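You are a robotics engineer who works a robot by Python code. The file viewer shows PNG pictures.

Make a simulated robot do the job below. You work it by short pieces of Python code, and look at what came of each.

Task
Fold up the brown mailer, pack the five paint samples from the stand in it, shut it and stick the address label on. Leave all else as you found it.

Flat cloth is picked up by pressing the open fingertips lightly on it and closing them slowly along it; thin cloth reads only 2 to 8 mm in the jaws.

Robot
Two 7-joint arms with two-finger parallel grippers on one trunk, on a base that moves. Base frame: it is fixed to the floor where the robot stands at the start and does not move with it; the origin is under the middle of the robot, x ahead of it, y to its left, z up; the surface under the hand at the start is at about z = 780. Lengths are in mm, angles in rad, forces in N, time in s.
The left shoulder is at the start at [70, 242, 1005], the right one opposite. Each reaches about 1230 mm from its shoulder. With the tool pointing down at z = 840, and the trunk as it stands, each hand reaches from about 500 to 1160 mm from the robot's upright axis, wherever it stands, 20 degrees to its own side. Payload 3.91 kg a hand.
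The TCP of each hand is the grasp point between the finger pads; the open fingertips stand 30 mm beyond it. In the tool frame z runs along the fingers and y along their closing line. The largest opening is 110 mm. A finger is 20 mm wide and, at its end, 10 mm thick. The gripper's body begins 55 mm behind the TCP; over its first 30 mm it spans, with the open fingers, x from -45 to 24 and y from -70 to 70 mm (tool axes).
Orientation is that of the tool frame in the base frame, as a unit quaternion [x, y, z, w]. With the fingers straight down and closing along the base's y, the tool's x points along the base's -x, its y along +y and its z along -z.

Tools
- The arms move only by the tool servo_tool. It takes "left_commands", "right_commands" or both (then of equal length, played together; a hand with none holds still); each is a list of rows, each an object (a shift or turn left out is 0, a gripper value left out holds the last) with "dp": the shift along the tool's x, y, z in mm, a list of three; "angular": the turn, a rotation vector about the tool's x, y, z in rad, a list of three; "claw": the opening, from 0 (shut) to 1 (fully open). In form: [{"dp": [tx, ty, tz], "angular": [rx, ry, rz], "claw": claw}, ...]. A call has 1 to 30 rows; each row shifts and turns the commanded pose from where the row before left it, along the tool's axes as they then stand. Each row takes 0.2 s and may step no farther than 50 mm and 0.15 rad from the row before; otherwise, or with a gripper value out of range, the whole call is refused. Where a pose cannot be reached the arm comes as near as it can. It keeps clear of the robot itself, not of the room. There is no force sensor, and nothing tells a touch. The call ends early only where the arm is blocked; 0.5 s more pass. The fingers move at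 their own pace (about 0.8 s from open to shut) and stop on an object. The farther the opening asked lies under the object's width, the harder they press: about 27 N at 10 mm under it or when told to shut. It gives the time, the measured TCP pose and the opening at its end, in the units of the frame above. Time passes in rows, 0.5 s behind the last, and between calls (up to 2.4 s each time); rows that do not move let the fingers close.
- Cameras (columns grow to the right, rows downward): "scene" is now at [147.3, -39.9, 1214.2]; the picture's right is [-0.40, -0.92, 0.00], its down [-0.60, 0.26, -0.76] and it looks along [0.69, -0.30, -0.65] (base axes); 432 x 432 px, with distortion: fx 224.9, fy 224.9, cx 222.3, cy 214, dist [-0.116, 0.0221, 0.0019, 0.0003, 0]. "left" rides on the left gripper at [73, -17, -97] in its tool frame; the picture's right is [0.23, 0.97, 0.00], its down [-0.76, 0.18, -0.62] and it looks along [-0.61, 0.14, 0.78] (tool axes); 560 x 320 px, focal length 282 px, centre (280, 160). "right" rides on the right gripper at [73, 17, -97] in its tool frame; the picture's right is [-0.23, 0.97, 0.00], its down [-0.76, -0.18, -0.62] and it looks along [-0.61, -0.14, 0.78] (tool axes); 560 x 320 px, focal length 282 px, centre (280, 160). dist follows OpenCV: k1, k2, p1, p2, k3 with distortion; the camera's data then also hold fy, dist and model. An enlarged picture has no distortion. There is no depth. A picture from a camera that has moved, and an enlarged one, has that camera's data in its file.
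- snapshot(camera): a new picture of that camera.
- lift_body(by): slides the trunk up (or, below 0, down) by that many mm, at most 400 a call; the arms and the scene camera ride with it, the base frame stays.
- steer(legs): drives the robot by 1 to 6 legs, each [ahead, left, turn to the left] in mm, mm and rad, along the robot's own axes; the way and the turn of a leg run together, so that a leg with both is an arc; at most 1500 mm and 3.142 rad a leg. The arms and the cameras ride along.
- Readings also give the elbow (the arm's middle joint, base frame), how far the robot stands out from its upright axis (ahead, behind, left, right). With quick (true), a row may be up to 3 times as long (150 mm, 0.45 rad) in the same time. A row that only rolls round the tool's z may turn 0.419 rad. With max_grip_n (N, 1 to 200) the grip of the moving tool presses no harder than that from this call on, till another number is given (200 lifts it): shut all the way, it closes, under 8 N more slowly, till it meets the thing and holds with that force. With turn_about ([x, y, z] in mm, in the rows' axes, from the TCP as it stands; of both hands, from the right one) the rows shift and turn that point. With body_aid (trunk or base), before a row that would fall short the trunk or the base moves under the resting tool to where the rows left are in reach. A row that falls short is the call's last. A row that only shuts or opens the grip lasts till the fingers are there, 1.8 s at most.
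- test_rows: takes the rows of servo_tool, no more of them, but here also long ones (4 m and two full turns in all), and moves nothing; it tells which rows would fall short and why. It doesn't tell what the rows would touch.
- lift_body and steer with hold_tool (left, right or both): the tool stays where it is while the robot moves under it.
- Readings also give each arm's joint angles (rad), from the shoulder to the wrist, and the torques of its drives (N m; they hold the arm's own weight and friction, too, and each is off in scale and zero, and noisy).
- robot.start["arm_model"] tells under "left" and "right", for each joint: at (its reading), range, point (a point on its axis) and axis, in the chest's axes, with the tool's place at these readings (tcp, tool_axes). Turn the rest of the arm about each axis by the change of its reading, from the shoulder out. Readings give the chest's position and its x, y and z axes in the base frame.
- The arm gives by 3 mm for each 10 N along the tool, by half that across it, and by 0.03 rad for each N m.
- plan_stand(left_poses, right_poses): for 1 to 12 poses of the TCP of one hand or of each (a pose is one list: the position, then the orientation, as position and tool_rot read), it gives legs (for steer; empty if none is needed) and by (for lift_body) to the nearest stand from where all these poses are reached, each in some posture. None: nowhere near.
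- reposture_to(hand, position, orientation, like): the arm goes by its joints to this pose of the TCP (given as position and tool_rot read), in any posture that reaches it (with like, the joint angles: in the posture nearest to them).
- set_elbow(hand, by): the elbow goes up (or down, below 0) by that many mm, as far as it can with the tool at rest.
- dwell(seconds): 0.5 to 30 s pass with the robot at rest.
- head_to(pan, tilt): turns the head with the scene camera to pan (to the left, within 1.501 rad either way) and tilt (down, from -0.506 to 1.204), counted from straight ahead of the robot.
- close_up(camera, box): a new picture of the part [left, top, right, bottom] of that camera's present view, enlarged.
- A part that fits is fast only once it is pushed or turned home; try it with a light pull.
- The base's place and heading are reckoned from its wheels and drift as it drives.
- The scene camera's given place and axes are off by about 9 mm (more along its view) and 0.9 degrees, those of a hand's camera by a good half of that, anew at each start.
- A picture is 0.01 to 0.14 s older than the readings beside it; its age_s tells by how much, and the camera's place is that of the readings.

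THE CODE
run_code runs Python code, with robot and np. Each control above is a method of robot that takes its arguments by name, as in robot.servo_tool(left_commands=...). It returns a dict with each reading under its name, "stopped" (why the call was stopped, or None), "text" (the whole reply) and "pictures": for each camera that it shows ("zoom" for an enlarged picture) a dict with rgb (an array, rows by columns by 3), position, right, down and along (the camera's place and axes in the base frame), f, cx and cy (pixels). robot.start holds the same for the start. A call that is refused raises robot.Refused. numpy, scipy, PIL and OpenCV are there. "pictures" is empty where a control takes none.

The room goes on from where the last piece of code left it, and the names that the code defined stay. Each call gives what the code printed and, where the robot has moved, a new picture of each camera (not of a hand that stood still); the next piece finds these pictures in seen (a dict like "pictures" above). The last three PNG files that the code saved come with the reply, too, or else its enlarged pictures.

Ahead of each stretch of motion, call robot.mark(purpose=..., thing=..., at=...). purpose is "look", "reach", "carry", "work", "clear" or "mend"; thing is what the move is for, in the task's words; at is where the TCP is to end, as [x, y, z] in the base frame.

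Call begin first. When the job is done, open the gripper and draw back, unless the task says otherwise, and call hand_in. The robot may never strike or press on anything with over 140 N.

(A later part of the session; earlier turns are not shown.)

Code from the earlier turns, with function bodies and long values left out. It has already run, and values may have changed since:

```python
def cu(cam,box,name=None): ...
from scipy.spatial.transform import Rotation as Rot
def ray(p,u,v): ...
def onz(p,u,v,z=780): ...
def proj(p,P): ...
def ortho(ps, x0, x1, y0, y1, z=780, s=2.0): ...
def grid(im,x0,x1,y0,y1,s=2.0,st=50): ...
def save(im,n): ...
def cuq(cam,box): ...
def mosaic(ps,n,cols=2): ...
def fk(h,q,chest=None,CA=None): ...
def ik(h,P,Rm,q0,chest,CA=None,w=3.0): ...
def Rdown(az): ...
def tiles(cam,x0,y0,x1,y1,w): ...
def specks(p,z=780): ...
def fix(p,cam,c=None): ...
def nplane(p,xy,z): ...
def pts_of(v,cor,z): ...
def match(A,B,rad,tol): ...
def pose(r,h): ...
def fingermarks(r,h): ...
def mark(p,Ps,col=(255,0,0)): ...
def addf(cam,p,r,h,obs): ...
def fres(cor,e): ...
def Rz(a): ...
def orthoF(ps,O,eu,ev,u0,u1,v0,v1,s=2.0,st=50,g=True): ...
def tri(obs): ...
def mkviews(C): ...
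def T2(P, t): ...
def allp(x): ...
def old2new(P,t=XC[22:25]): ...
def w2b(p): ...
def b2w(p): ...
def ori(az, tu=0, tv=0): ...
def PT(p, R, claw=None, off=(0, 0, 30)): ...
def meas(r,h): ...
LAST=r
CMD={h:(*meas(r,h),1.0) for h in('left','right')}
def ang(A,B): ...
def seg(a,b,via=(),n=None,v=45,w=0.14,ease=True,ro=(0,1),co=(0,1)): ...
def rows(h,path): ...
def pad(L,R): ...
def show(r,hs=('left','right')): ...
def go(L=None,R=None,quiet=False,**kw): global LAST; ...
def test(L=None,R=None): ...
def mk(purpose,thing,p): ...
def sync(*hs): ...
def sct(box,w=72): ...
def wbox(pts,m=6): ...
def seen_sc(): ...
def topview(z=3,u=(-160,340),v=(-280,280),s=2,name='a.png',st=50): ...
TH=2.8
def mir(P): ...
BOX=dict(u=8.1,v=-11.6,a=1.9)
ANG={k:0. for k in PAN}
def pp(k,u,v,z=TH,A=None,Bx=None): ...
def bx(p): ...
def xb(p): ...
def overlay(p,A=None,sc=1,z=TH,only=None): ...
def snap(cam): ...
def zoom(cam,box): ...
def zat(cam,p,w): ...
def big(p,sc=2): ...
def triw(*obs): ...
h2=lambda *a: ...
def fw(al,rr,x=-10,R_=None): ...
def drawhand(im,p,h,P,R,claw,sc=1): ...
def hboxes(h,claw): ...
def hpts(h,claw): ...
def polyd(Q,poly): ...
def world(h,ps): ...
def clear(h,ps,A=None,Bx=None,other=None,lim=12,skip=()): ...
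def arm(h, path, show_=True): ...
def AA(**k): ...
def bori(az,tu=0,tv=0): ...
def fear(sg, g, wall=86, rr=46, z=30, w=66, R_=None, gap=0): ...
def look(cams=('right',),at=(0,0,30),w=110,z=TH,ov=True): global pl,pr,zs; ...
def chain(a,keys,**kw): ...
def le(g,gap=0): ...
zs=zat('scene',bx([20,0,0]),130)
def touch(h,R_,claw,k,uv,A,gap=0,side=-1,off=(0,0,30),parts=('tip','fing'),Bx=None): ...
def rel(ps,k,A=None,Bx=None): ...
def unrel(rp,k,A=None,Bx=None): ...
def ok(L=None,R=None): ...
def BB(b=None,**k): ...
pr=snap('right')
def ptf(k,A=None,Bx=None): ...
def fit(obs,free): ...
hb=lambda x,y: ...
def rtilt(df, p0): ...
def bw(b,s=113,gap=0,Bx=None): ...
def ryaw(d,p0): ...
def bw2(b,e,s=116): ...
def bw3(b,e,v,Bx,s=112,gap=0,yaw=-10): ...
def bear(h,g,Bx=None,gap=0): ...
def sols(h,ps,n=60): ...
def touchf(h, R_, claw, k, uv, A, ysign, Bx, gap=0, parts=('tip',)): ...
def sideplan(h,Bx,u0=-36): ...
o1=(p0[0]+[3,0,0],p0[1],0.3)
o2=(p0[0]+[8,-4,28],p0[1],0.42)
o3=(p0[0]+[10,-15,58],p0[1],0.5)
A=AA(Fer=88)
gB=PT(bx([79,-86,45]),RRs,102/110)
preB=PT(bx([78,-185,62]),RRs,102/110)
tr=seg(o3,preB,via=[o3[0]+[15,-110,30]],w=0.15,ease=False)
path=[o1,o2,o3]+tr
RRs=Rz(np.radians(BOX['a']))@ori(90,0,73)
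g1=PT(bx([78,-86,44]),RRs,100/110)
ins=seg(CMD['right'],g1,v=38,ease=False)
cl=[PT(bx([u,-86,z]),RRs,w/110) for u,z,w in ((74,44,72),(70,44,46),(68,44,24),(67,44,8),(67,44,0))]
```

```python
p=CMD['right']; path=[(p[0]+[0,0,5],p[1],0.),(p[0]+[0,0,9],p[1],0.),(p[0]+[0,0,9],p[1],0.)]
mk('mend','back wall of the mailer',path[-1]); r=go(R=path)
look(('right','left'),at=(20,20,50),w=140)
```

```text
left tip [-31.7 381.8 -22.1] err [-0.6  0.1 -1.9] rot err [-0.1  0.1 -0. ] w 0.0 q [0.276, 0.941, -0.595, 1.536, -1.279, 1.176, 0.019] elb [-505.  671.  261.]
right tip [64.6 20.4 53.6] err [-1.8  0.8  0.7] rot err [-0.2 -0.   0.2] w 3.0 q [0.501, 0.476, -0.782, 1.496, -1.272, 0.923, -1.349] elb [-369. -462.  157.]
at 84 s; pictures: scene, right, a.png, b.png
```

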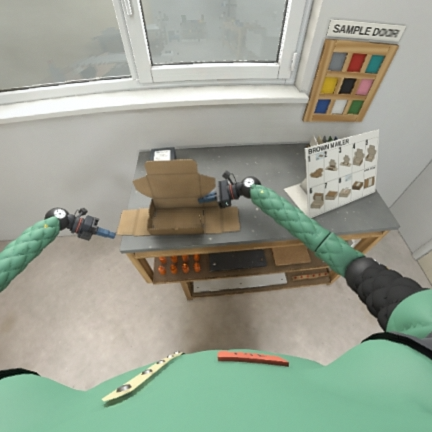

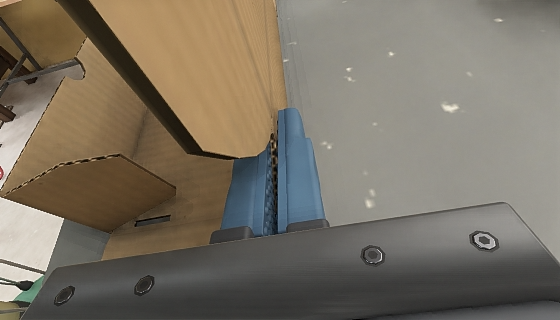

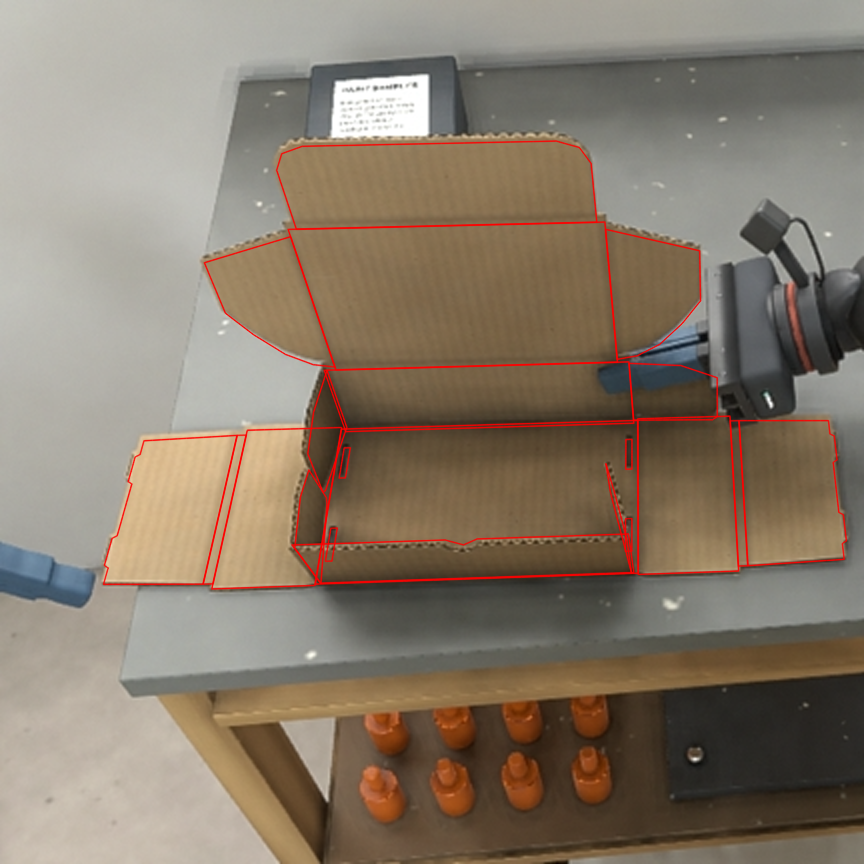

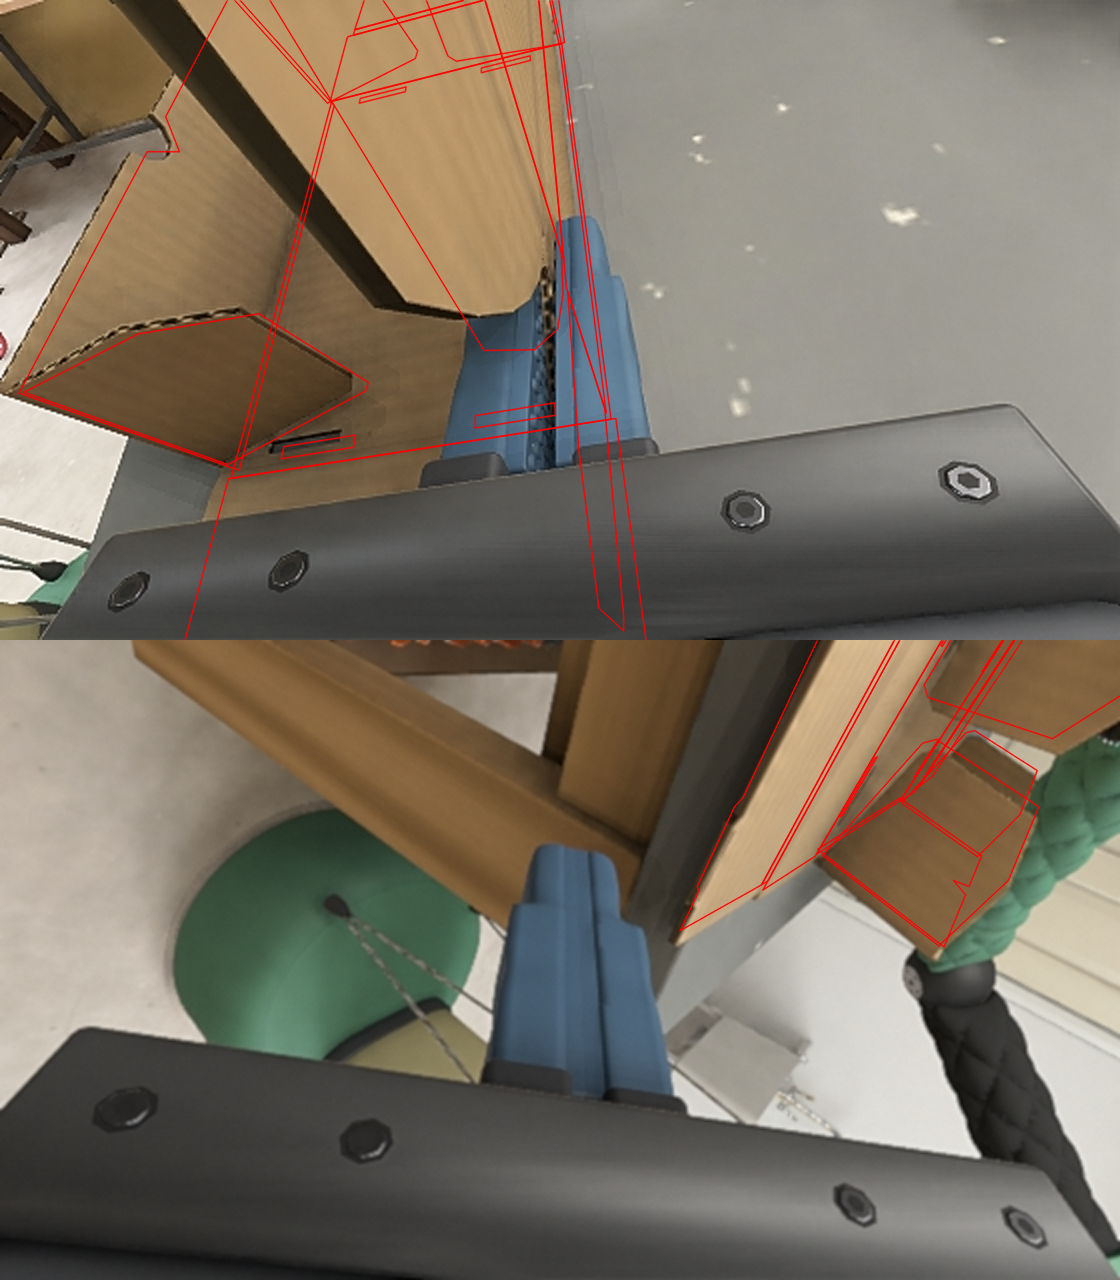

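```python
BOX.update(u=3.2,v=110.,a=-3.3); sync('left')
def btilt(df,p0,dz=0):
    R0,t0=ptf('base'); piv=R0@[66,0,1.4]+t0; Q=Rot.from_rotvec(-np.radians(df)*R0[:,1]).as_matrix()
    return (Q@(p0[0]-piv)+piv+[0,0,dz],Q@p0[1],0.)
Rp=[btilt(-3,CMD['right'],-2.5)]
SL=sideplan('left',BOX)
P=[s[0] for s in SL]
print((P[0][0]+P[0][1][:,2]*30).round())
Lp=chain(CMD['left'],P[:10],v=42)
if ok(Lp,Rp):
    mk('work','left side wall of the mailer',Lp[-1]); r=go(L=Lp,R=Rp)
ANG.update(SL[9][1]); ANG.update(B=86,F=79); look(('left',),at=(0,50,50),w=100)
```

```text
[-19. 357. -17.]
10 rows: every row is in reach
left tip [-26.4 202.9  73.5] err [0.9 0.5 2.5] rot err [ 0.1 -0.4  0.2] w 56.1 q [0.513, 0.862, -0.799, 1.862, -1.709, 1.227, 0.599] elb [-418.  640.  264.]
right tip [67.3 19.  52.4] err [-1.7 -0.5  2.1] rot err [-0.  -0.1  0.3] w 2.8 q [0.511, 0.471, -0.787, 1.473, -1.257, 0.942, -1.318] elb [-368. -461.  156.]
at 87 s; pictures: scene, right, left, a.png, b.png
```

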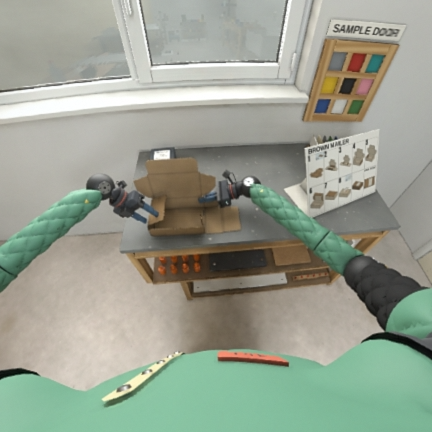

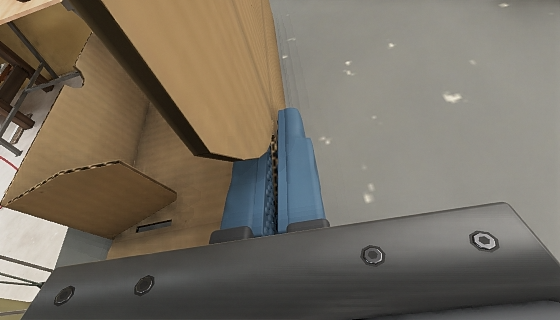

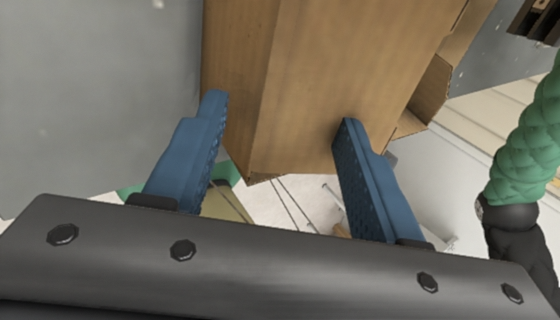

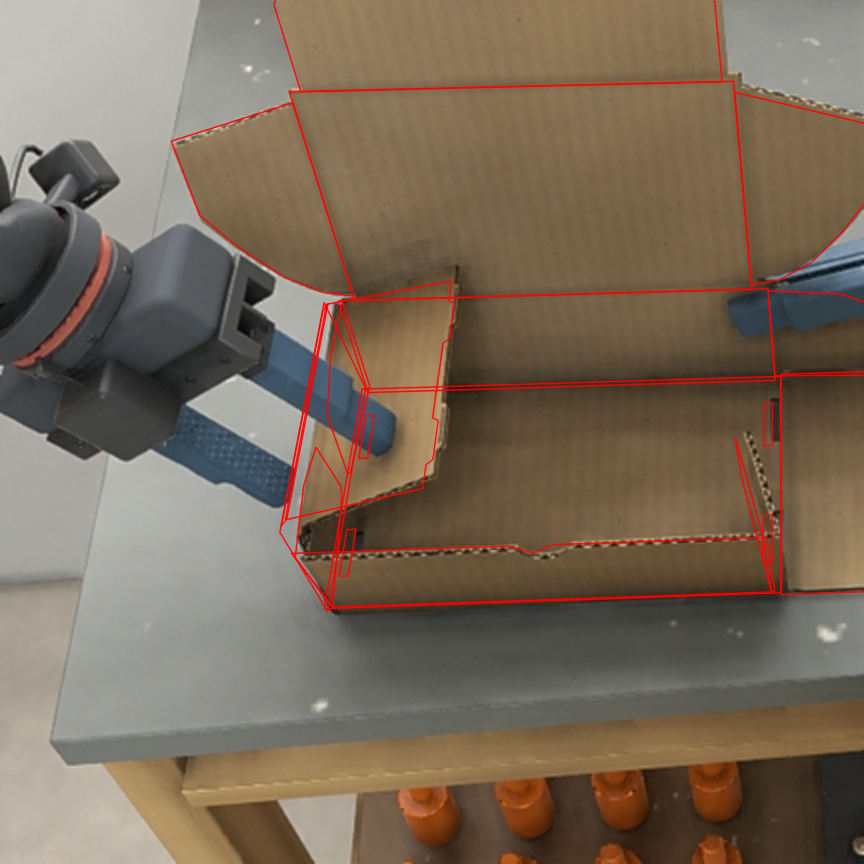

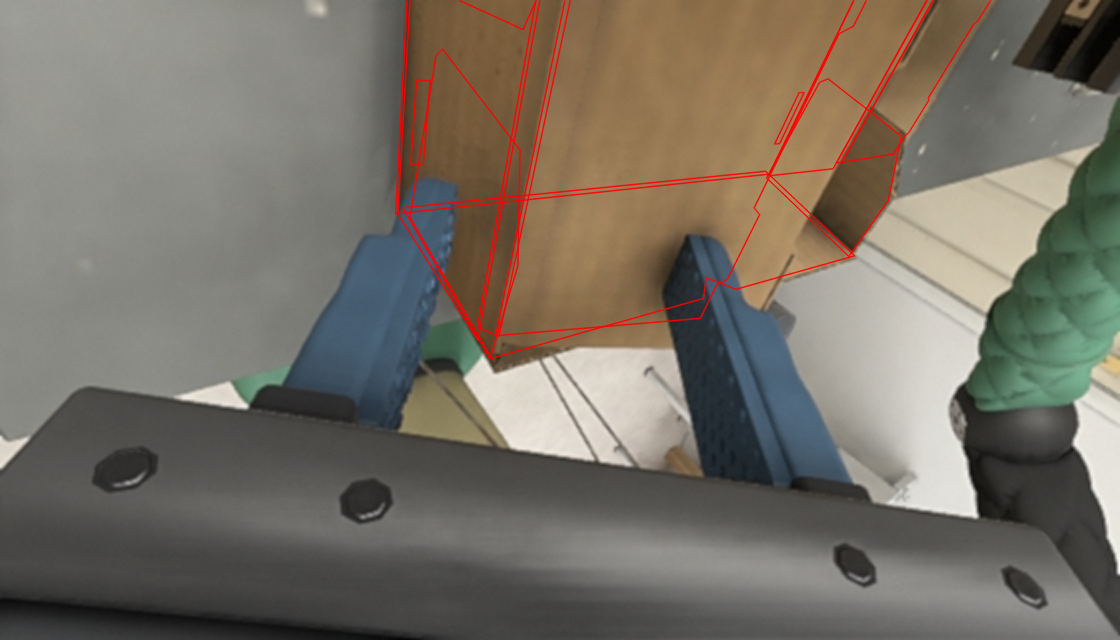

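```python
BOX.update(v=109.)
SL=sideplan('left',BOX); P=[s[0] for s in SL]
Lp=chain(CMD['left'],P[10:16],v=42)
if ok(Lp):
    mk('work','left side wall of the mailer',Lp[-1]); r=go(L=Lp)
ANG.update(SL[15][1]); ANG.update(B=86,F=79); look(('left',),at=(0,80,40),w=60,ov=False)
```

```text
6 rows: every row is in reach
left tip [-26.2 207.2  25.6] err [ 0.8 -1.4  3.9] rot err [ 0.2 -0.2 -0. ] w 25.6 q [0.681, 0.763, -1.058, 1.874, -2.194, 1.569, 0.888] elb [-351.  599.  266.]
right tip [67.6 21.6 51.5] err [-1.4  2.   1.2] rot err [-0.1 -0.1  0.3] w 2.8 q [0.511, 0.469, -0.789, 1.473, -1.258, 0.941, -1.316] elb [-368. -461.  159.]
at 89 s; pictures: scene, left, a.png, b.png
```

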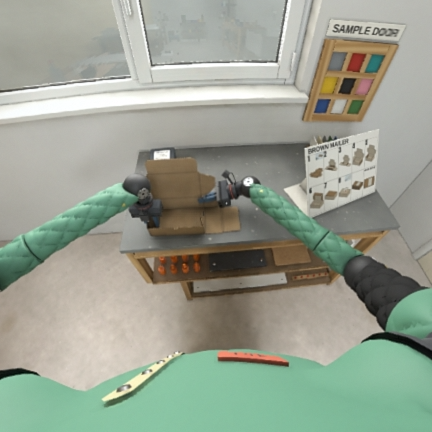

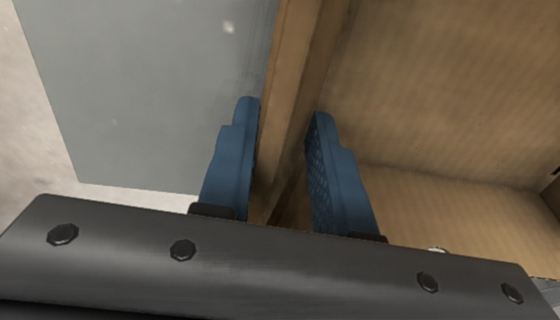

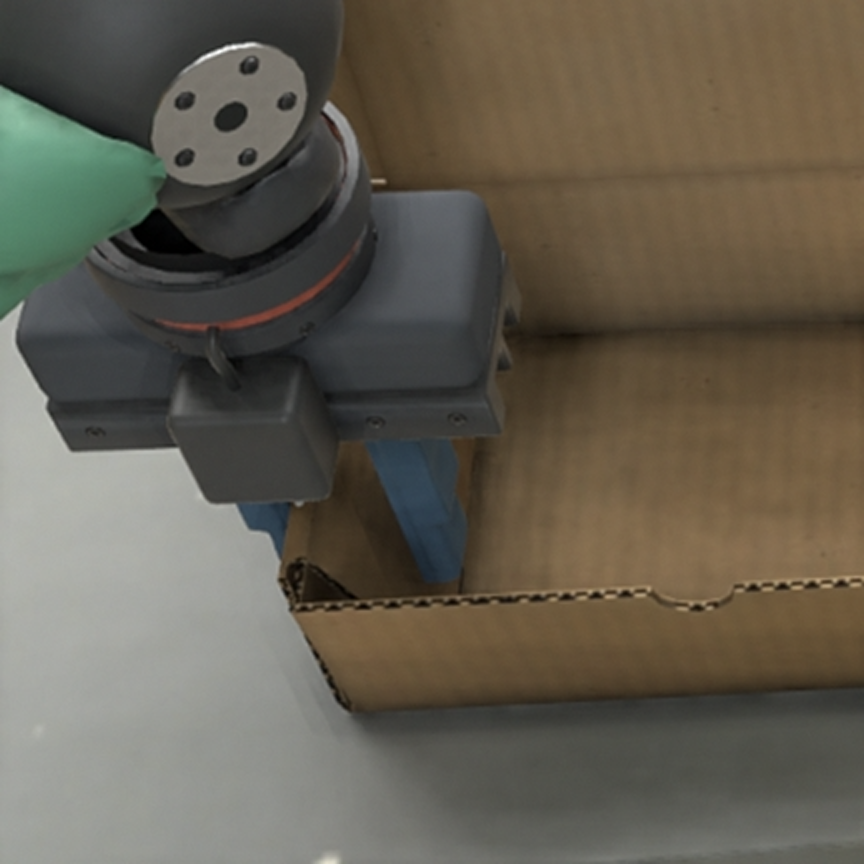

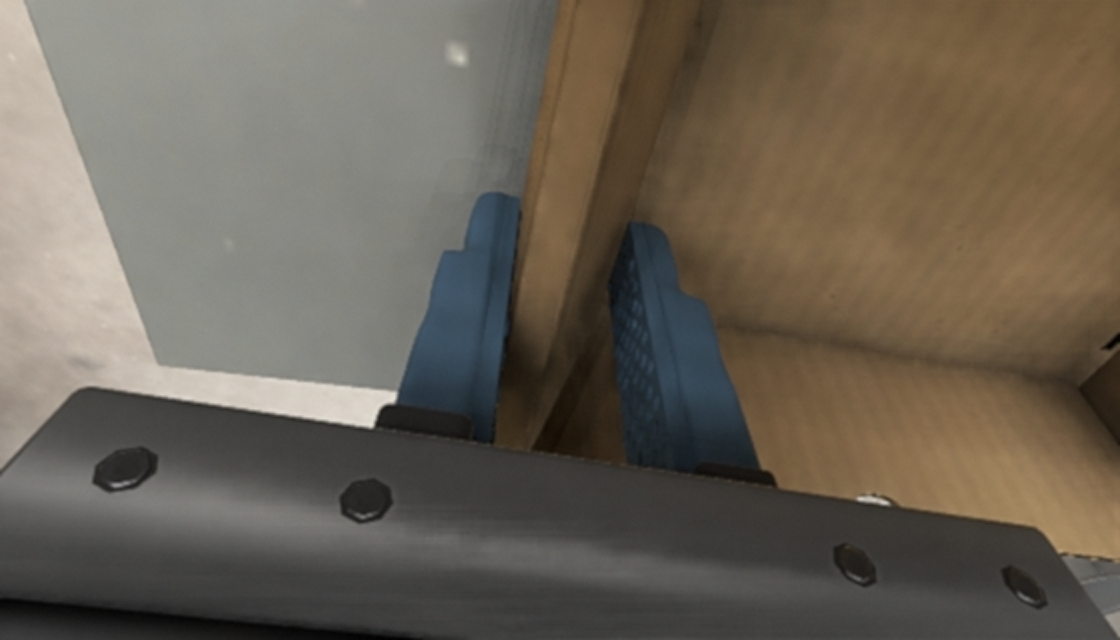

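```python
Rv=bori(0)
Lp=[PT(bx([-36,101,22]),Rv,17/110),PT(bx([-36,104,22]),Rv,9/110),PT(bx([-36,104.5,22]),Rv,0.)]
Lp+=[Lp[-1]]*2
mk('work','left side wall of the mailer',Lp[-1]); r=go(L=Lp)
ANG.update(Ol=90,Sl=90,Il=90); 
zs=zat('scene',bx([-40,100,40]),36); save(big(zs),'a.png')
pr=snap('right'); pl=snap('left'); mosaic([big(pl),big(zoom('right',[0,0,280,160]))],'b.png',1)
```

```text
left tip [-24.7 214.4  23.5] err [ 1.9 -1.   1.5] rot err [ 0.  -0.2  0.4] w 8.3 q [0.681, 0.77, -1.059, 1.874, -2.203, 1.574, 0.892] elb [-354.  599.  264.]
right tip [67.6 22.1 51.6] err [-1.4  2.5  1.3] rot err [-0.  -0.1  0.3] w 2.9 q [0.511, 0.471, -0.787, 1.475, -1.258, 0.941, -1.316] elb [-369. -464.  158.]
at 90 s; pictures: scene, left, a.png, b.png
```

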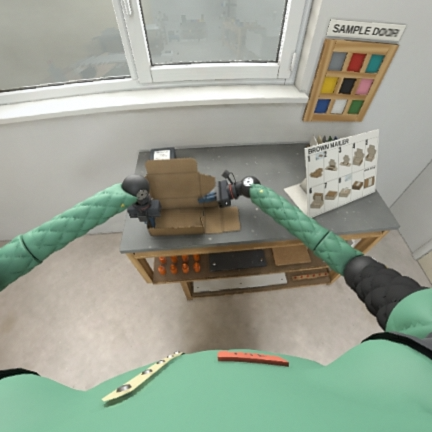

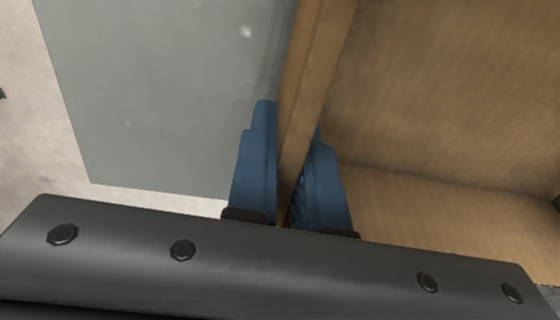

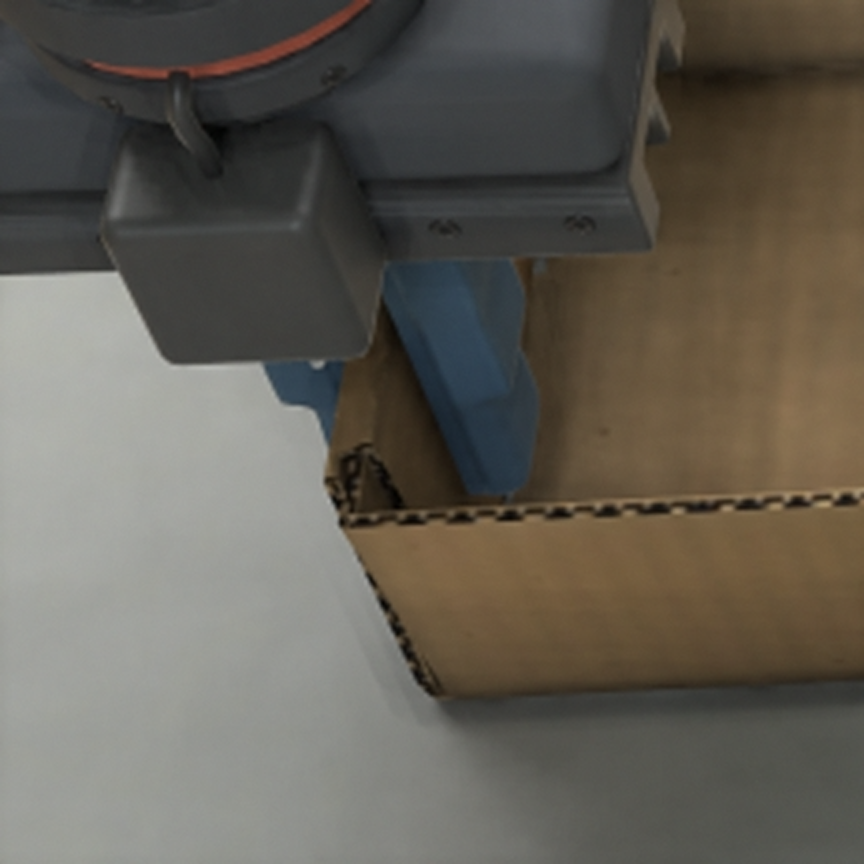

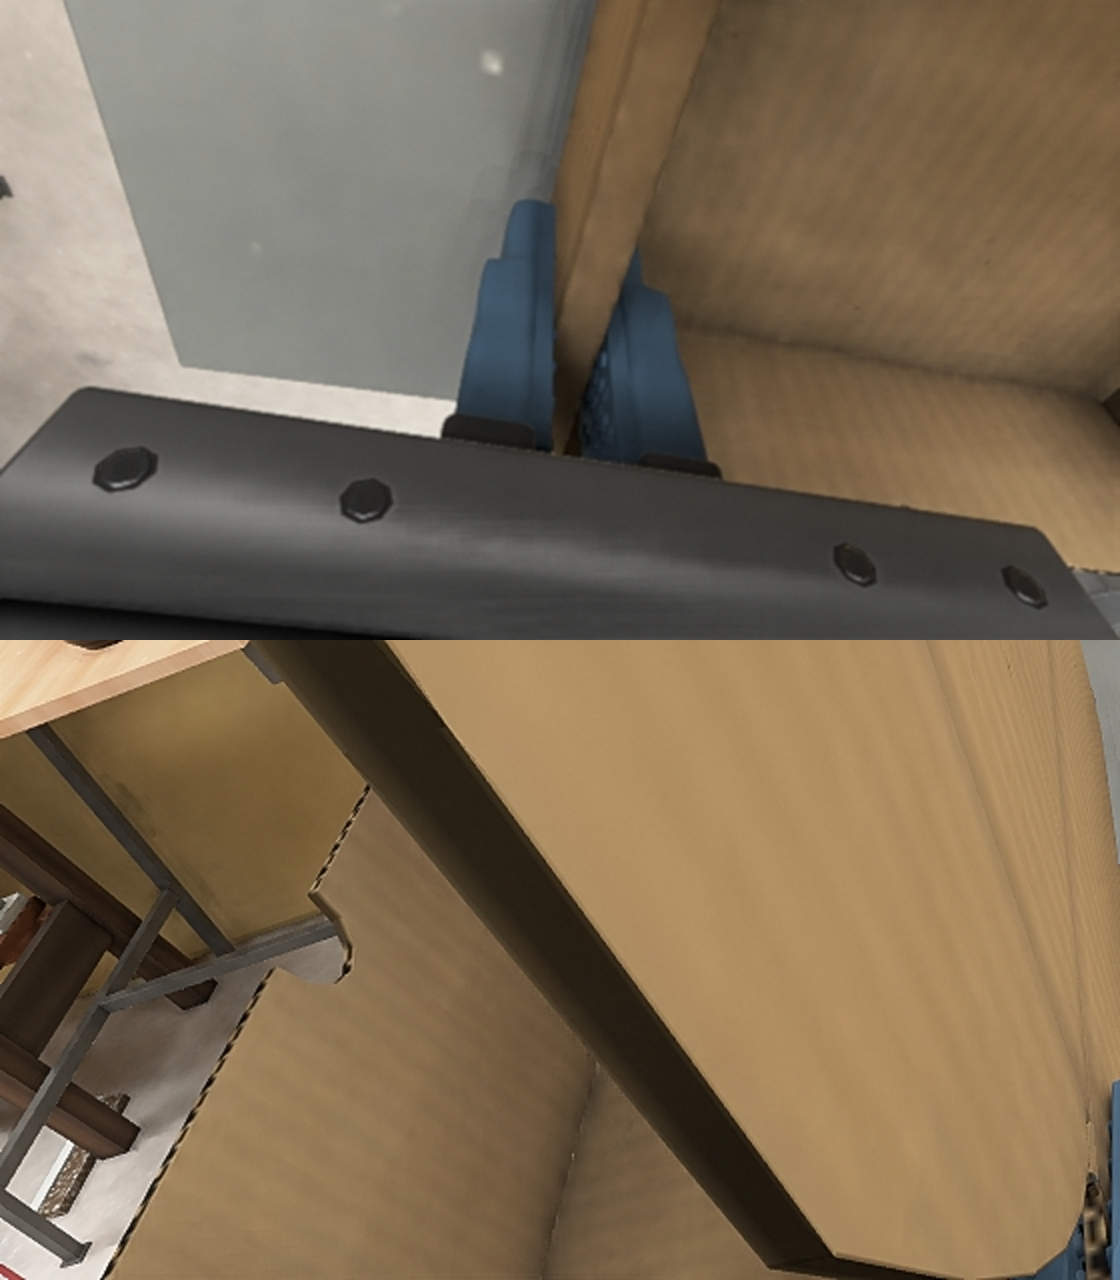

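```python
print(rel((*meas(LAST,'left'),0.),'base')[0], rel((*meas(LAST,'right'),0.),'base')[0])
BOX.update(v=108.2,u=4.)
zs=zat('scene',bx([-50,100,50]),24); zl=zoom('left',[250,0,390,80]); zl2=zoom('left',[240,150,380,230])
ims=[]
for sa in (90,60):
    A=AA(Sl=sa,Il=180-sa,Ol=90,F=79); ims.append(overlay(zs,A,sc=1.5,z=0,only=['Ol','Sl','Il','F']))
mosaic(ims,'a.png')
ims=[]
for sa in (90,60):
    A=AA(Sl=sa,Il=180-sa,Ol=90,F=79); ims+=[overlay(zl,A,z=0,only=['Ol','Sl']),overlay(zl2,A,z=0,only=['Ol','Sl'])]
mosaic(ims,'b.png')
save(big(zs),'c.png')
```

```text
[-34.02 103.65  53.5 ] [  69.85 -111.77   60.4 ]
at 90 s; pictures: a.png, b.png, c.png
```

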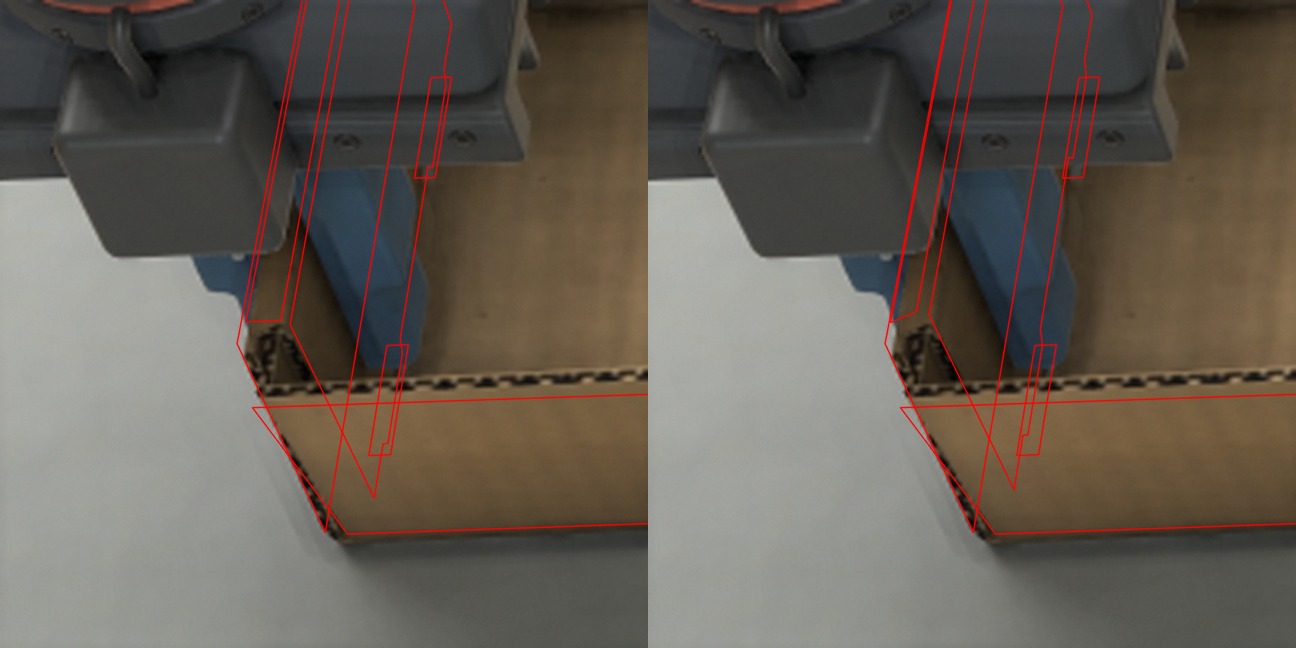

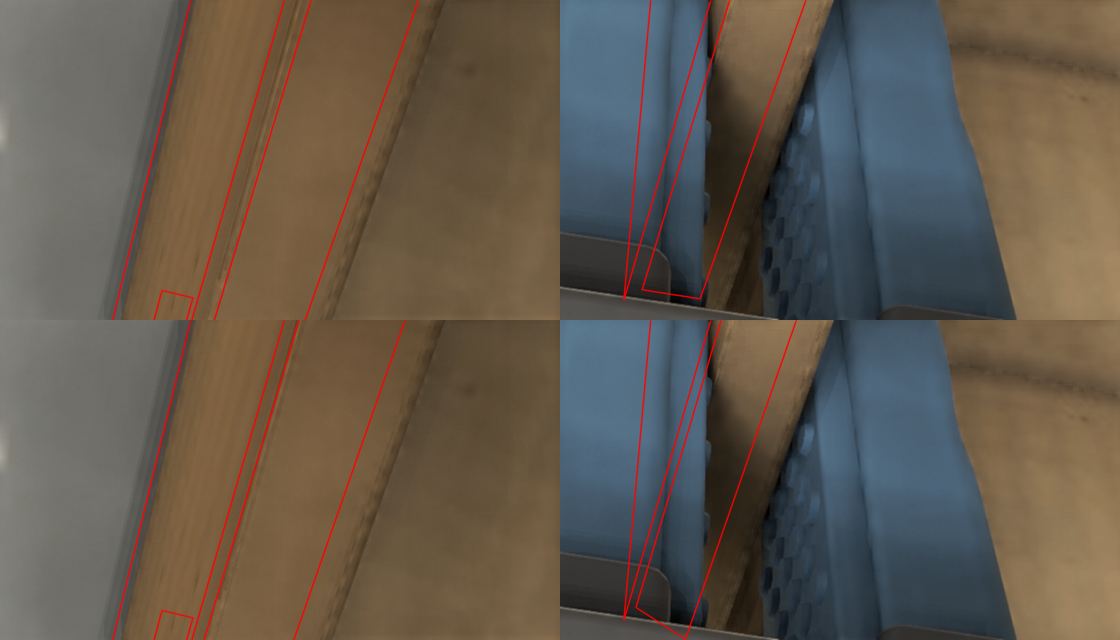

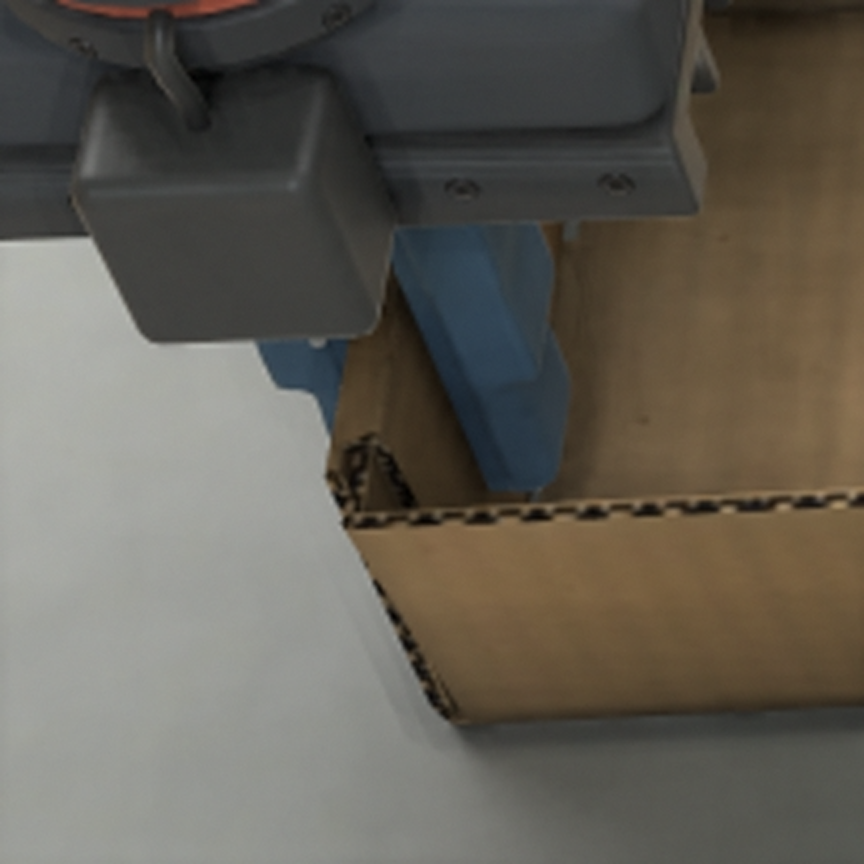

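```python
ANG.update(Sl=85,Il=95,Ol=90,F=84,B=86,Bel=90,Fel=90,Ber=0)
BOX.update(u=3.2,v=108.4,a=-3.3)
p=CMD['left']; Lp=[(p[0]+[0,0,-3],p[1],0.)]
sync('right')
def bear2(g,w):
    yaw=-np.interp(g,[0,40,100,150,172],[-6,-2,12,22,24])+BOX['a']; e=np.interp(g,[0,100,170],[19,22,24])
    A=AA(B=85,Ber=g); s=np.interp(g,[0,60,170],[44,32,26]); rr=np.interp(g,[0,40,100,150,172],[18,40,44,46,48])
    R_=Rz(np.radians(yaw))@ori(90,0,90-e); ys=np.sign(R_[0,1])
    if w<1: return touch('right',R_,0.,'Ber',(66+s,-(105+rr)),A),A
    return touchf('right',R_,w/110,'Ber',(66+s,-(105+rr)),A,ys,BOX,parts=('tip','fing')),A
gs=[(3,24),(22,30),(44,32),(66,32),(86,22),(106,8),(124,0),(142,0),(157,0),(167,0)]
sw=[bear2(*g) for g in gs]
for (ps,A),g in zip(sw,gs): print(g,xb(ps[0]+ps[1][:,2]*30).round(),clear('right',ps,A,other=CMD['left']))
p=CMD['right']; op=[(p[0],p[1],0.2)]
path=op+chain(op[0],[s[0] for s in sw],v=45,w=0.15)
arm('right',path)
if ok(Lp,path):
    mk('work','right back ear of the mailer',path[-1]); go(L=Lp,R=op,quiet=True); r=go(R=path[1:])
ANG.update(B=85,Ber=165); look(('right',),at=(30,-30,50),w=110)
```

```text
(3, 24) [  59. -127.   44.] {'Ber': ('tip', -0.0)}
(22, 30) [  46. -137.   41.] {'Ber': ('tip', -0.0)}
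(44, 32) [  26. -140.   38.] {'Ber': ('tip', -0.0)}
(66, 32) [  13. -127.   36.] {'Ber': ('tip', 0.0)}
(86, 22) [  10. -112.   36.] {'Ber': ('tip', -0.0)}
(106, 8) [ 16. -96.  35.] {'Fer': ('tip', 10.3), 'Ber': ('tip', -0.0)}
(124, 0) [ 27. -86.  33.] {'Ber': ('tip', 0.0)}
(142, 0) [ 33. -75.  32.] {'Ber': ('tip', -0.0)}
(157, 0) [ 41. -66.  30.] {'Ber': ('tip', -0.0)}
(167, 0) [ 47. -61.  29.] {'B': ('tip', 10.1), 'Fer': ('rail', 10.6), 'Ber': ('tip', -0.0)}
right q [ 0.39  0.49 -0.82  1.69 -1.92  0.56 -0.67] elbow [-419. -466.  131.] card clearance 95 ik err 0.0
11 rows: every row is in reach
left tip [-24.9 215.   23.4] err [ 1.6 -0.5  4.4] rot err [ 0.1 -0.5  0.7] w 8.4 q [0.682, 0.77, -1.059, 1.871, -2.204, 1.574, 0.894] elb [-353.  596.  266.]
right tip [46.6 43.2 30. ] err [-0.  -1.4  0.6] rot err [ 0.  -0.  -0.1] w 0.2 q [0.407, 0.508, -0.852, 1.705, -1.943, 0.532, -0.63] elb [-417. -476.  136.]
at 93 s; pictures: scene, right, a.png, b.png
```

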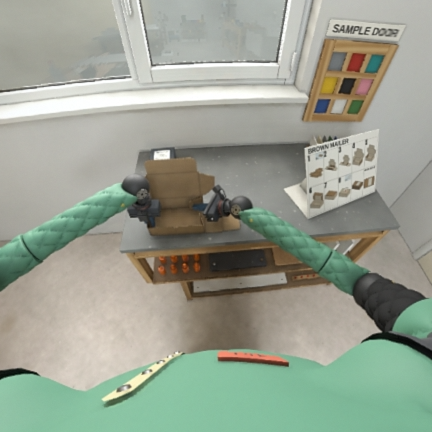

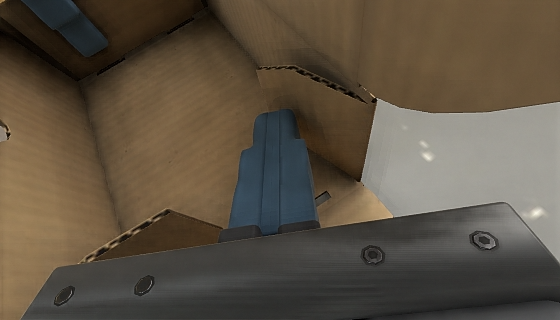

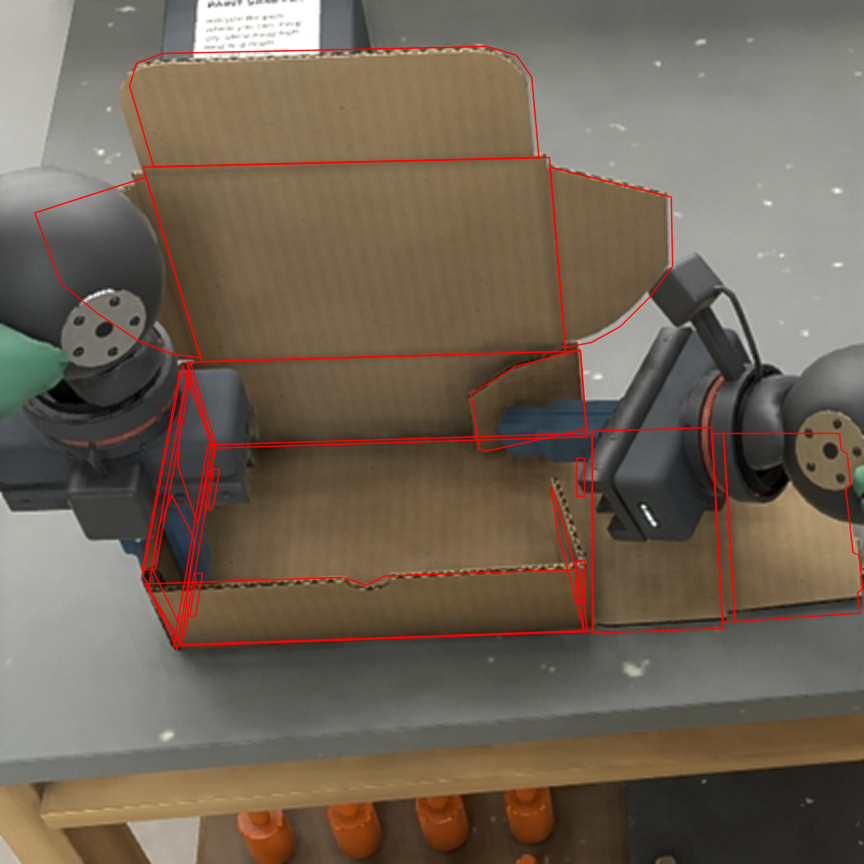

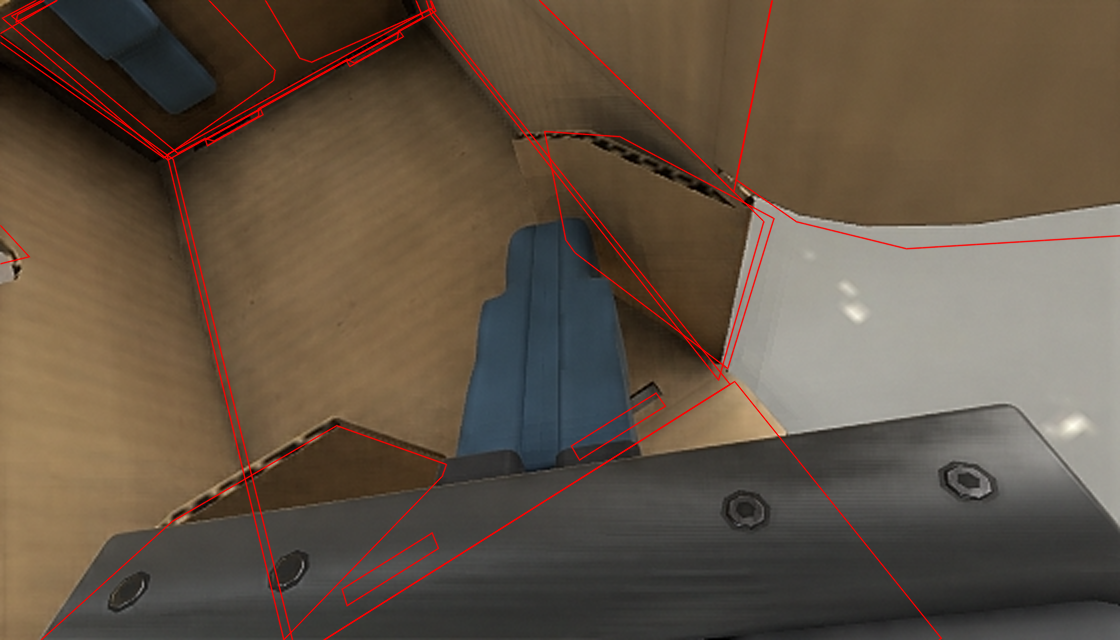

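```python
z1=zoom('right',[70,0,220,86]); im=(255*(big(z1)/255.)**0.55).astype(np.uint8)
z2=zoom('right',[85,40,155,80]); im2=(255*(big(z2)/255.)**0.55).astype(np.uint8)
mosaic([im,im2],'a.png',1)
```

```text
at 93 s; pictures: a.png
```

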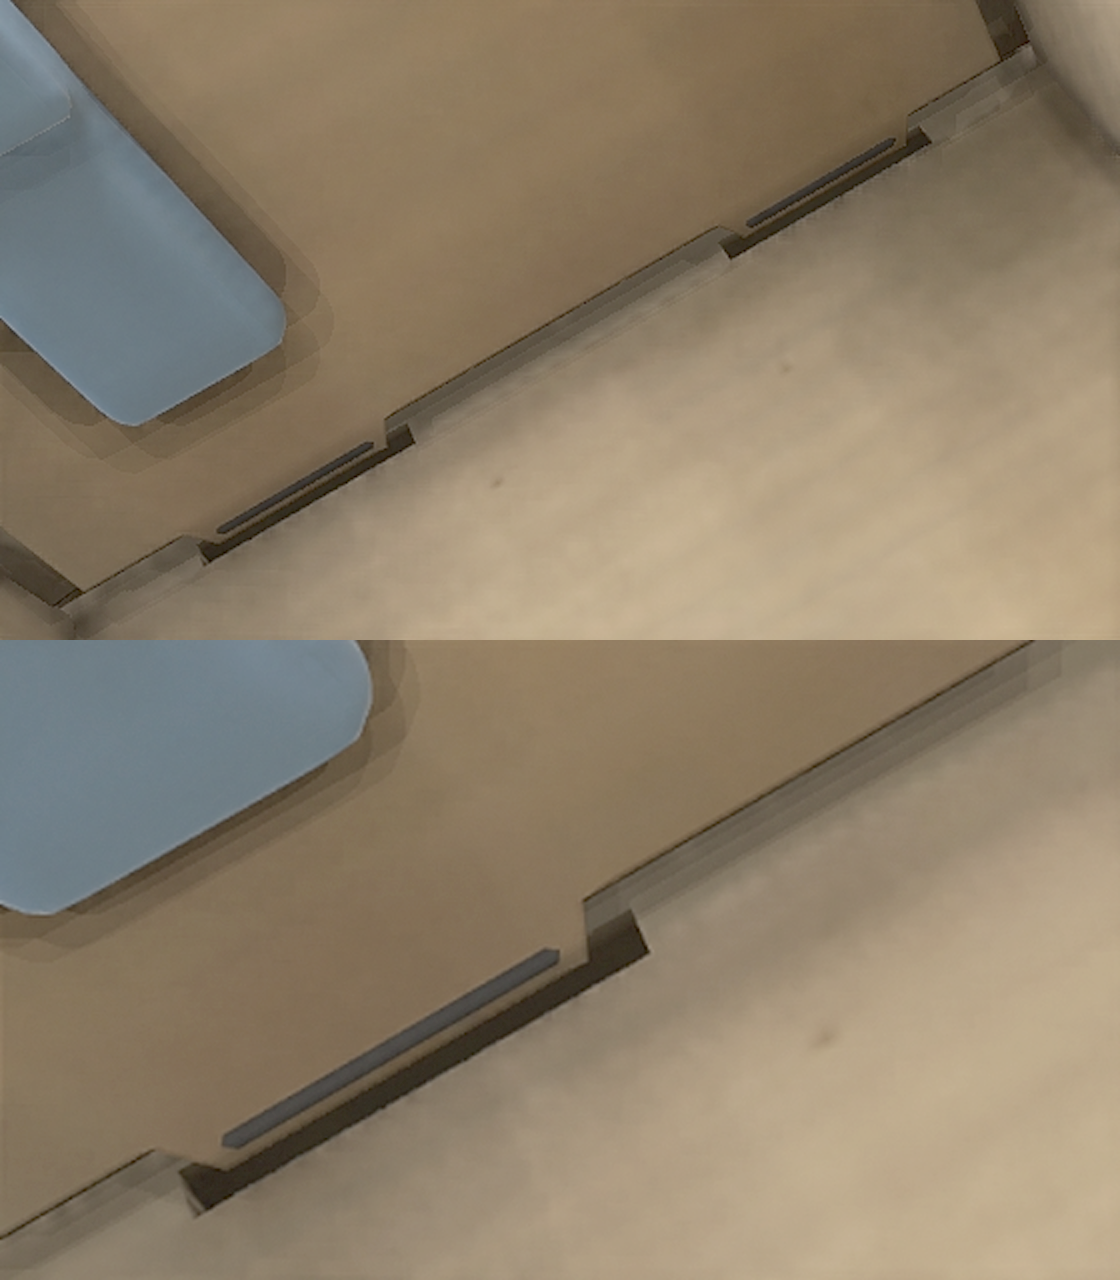

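```python
def tabs():
    z1=zoom('right',[70,0,220,86]); im=(255*(big(z1)/255.)**0.55).astype(np.uint8)
    z2=zoom('right',[85,40,155,80]); im2=(255*(big(z2)/255.)**0.55).astype(np.uint8)
    mosaic([im,im2],'a.png',1)
p=CMD['left']
mk('work','left side wall of the mailer',p)
r=go(L=[(p[0]+[0,0,3],p[1],0.),(p[0]+[0,0.3,3],p[1],10.5/110),(p[0]+[0,0.3,1],p[1],10.5/110)])
tabs()
```

```text
left tip [-25.8 214.6  21.6] err [ 0.8 -1.1  1.6] rot err [ 0.  -0.2  0.1] w 11.6 q [0.681, 0.77, -1.061, 1.869, -2.204, 1.569, 0.883] elb [-353.  602.  264.]
right tip [46.8 43.1 30.3] err [ 0.2 -1.5  0.9] rot err [ 0.  -0.  -0.1] w 0.2 q [0.407, 0.51, -0.852, 1.709, -1.944, 0.532, -0.63] elb [-419. -479.  138.]
at 95 s; pictures: scene, left, a.png
```

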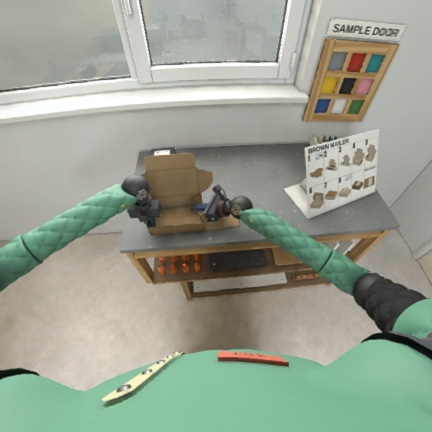

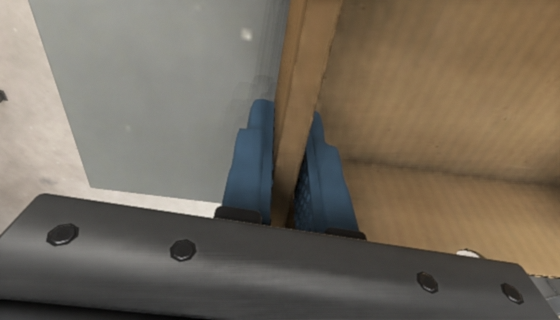

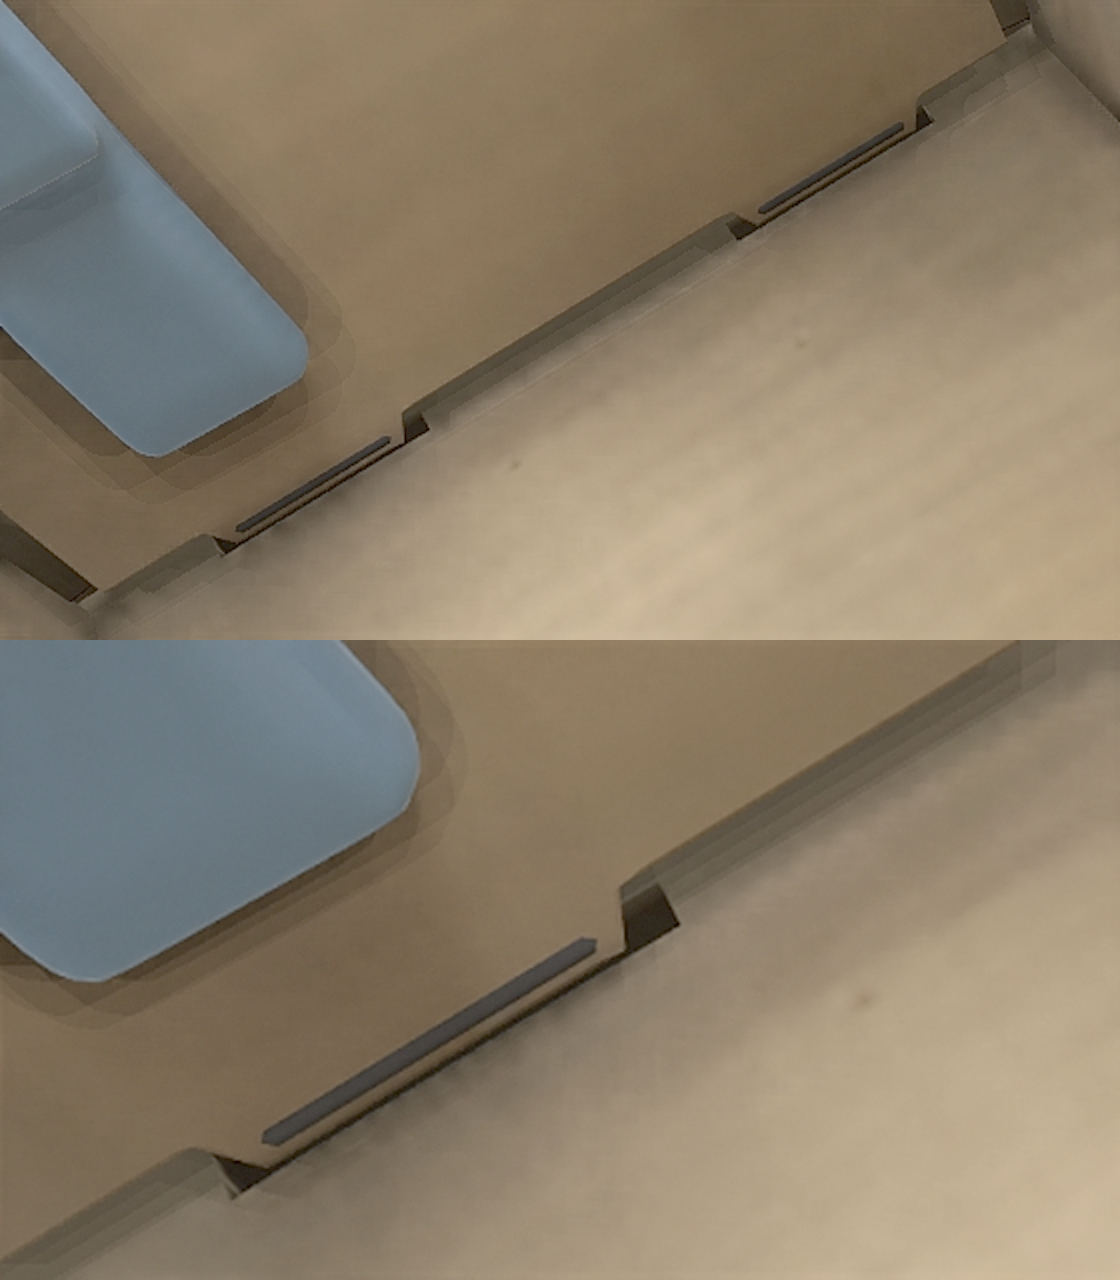

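```python
look(('left','right'),at=(20,10,60),w=110)
save(big(zat('scene',bx([-50,100,50]),24)),'c.png')
```

```text
at 95 s; pictures: a.png, b.png, c.png
```

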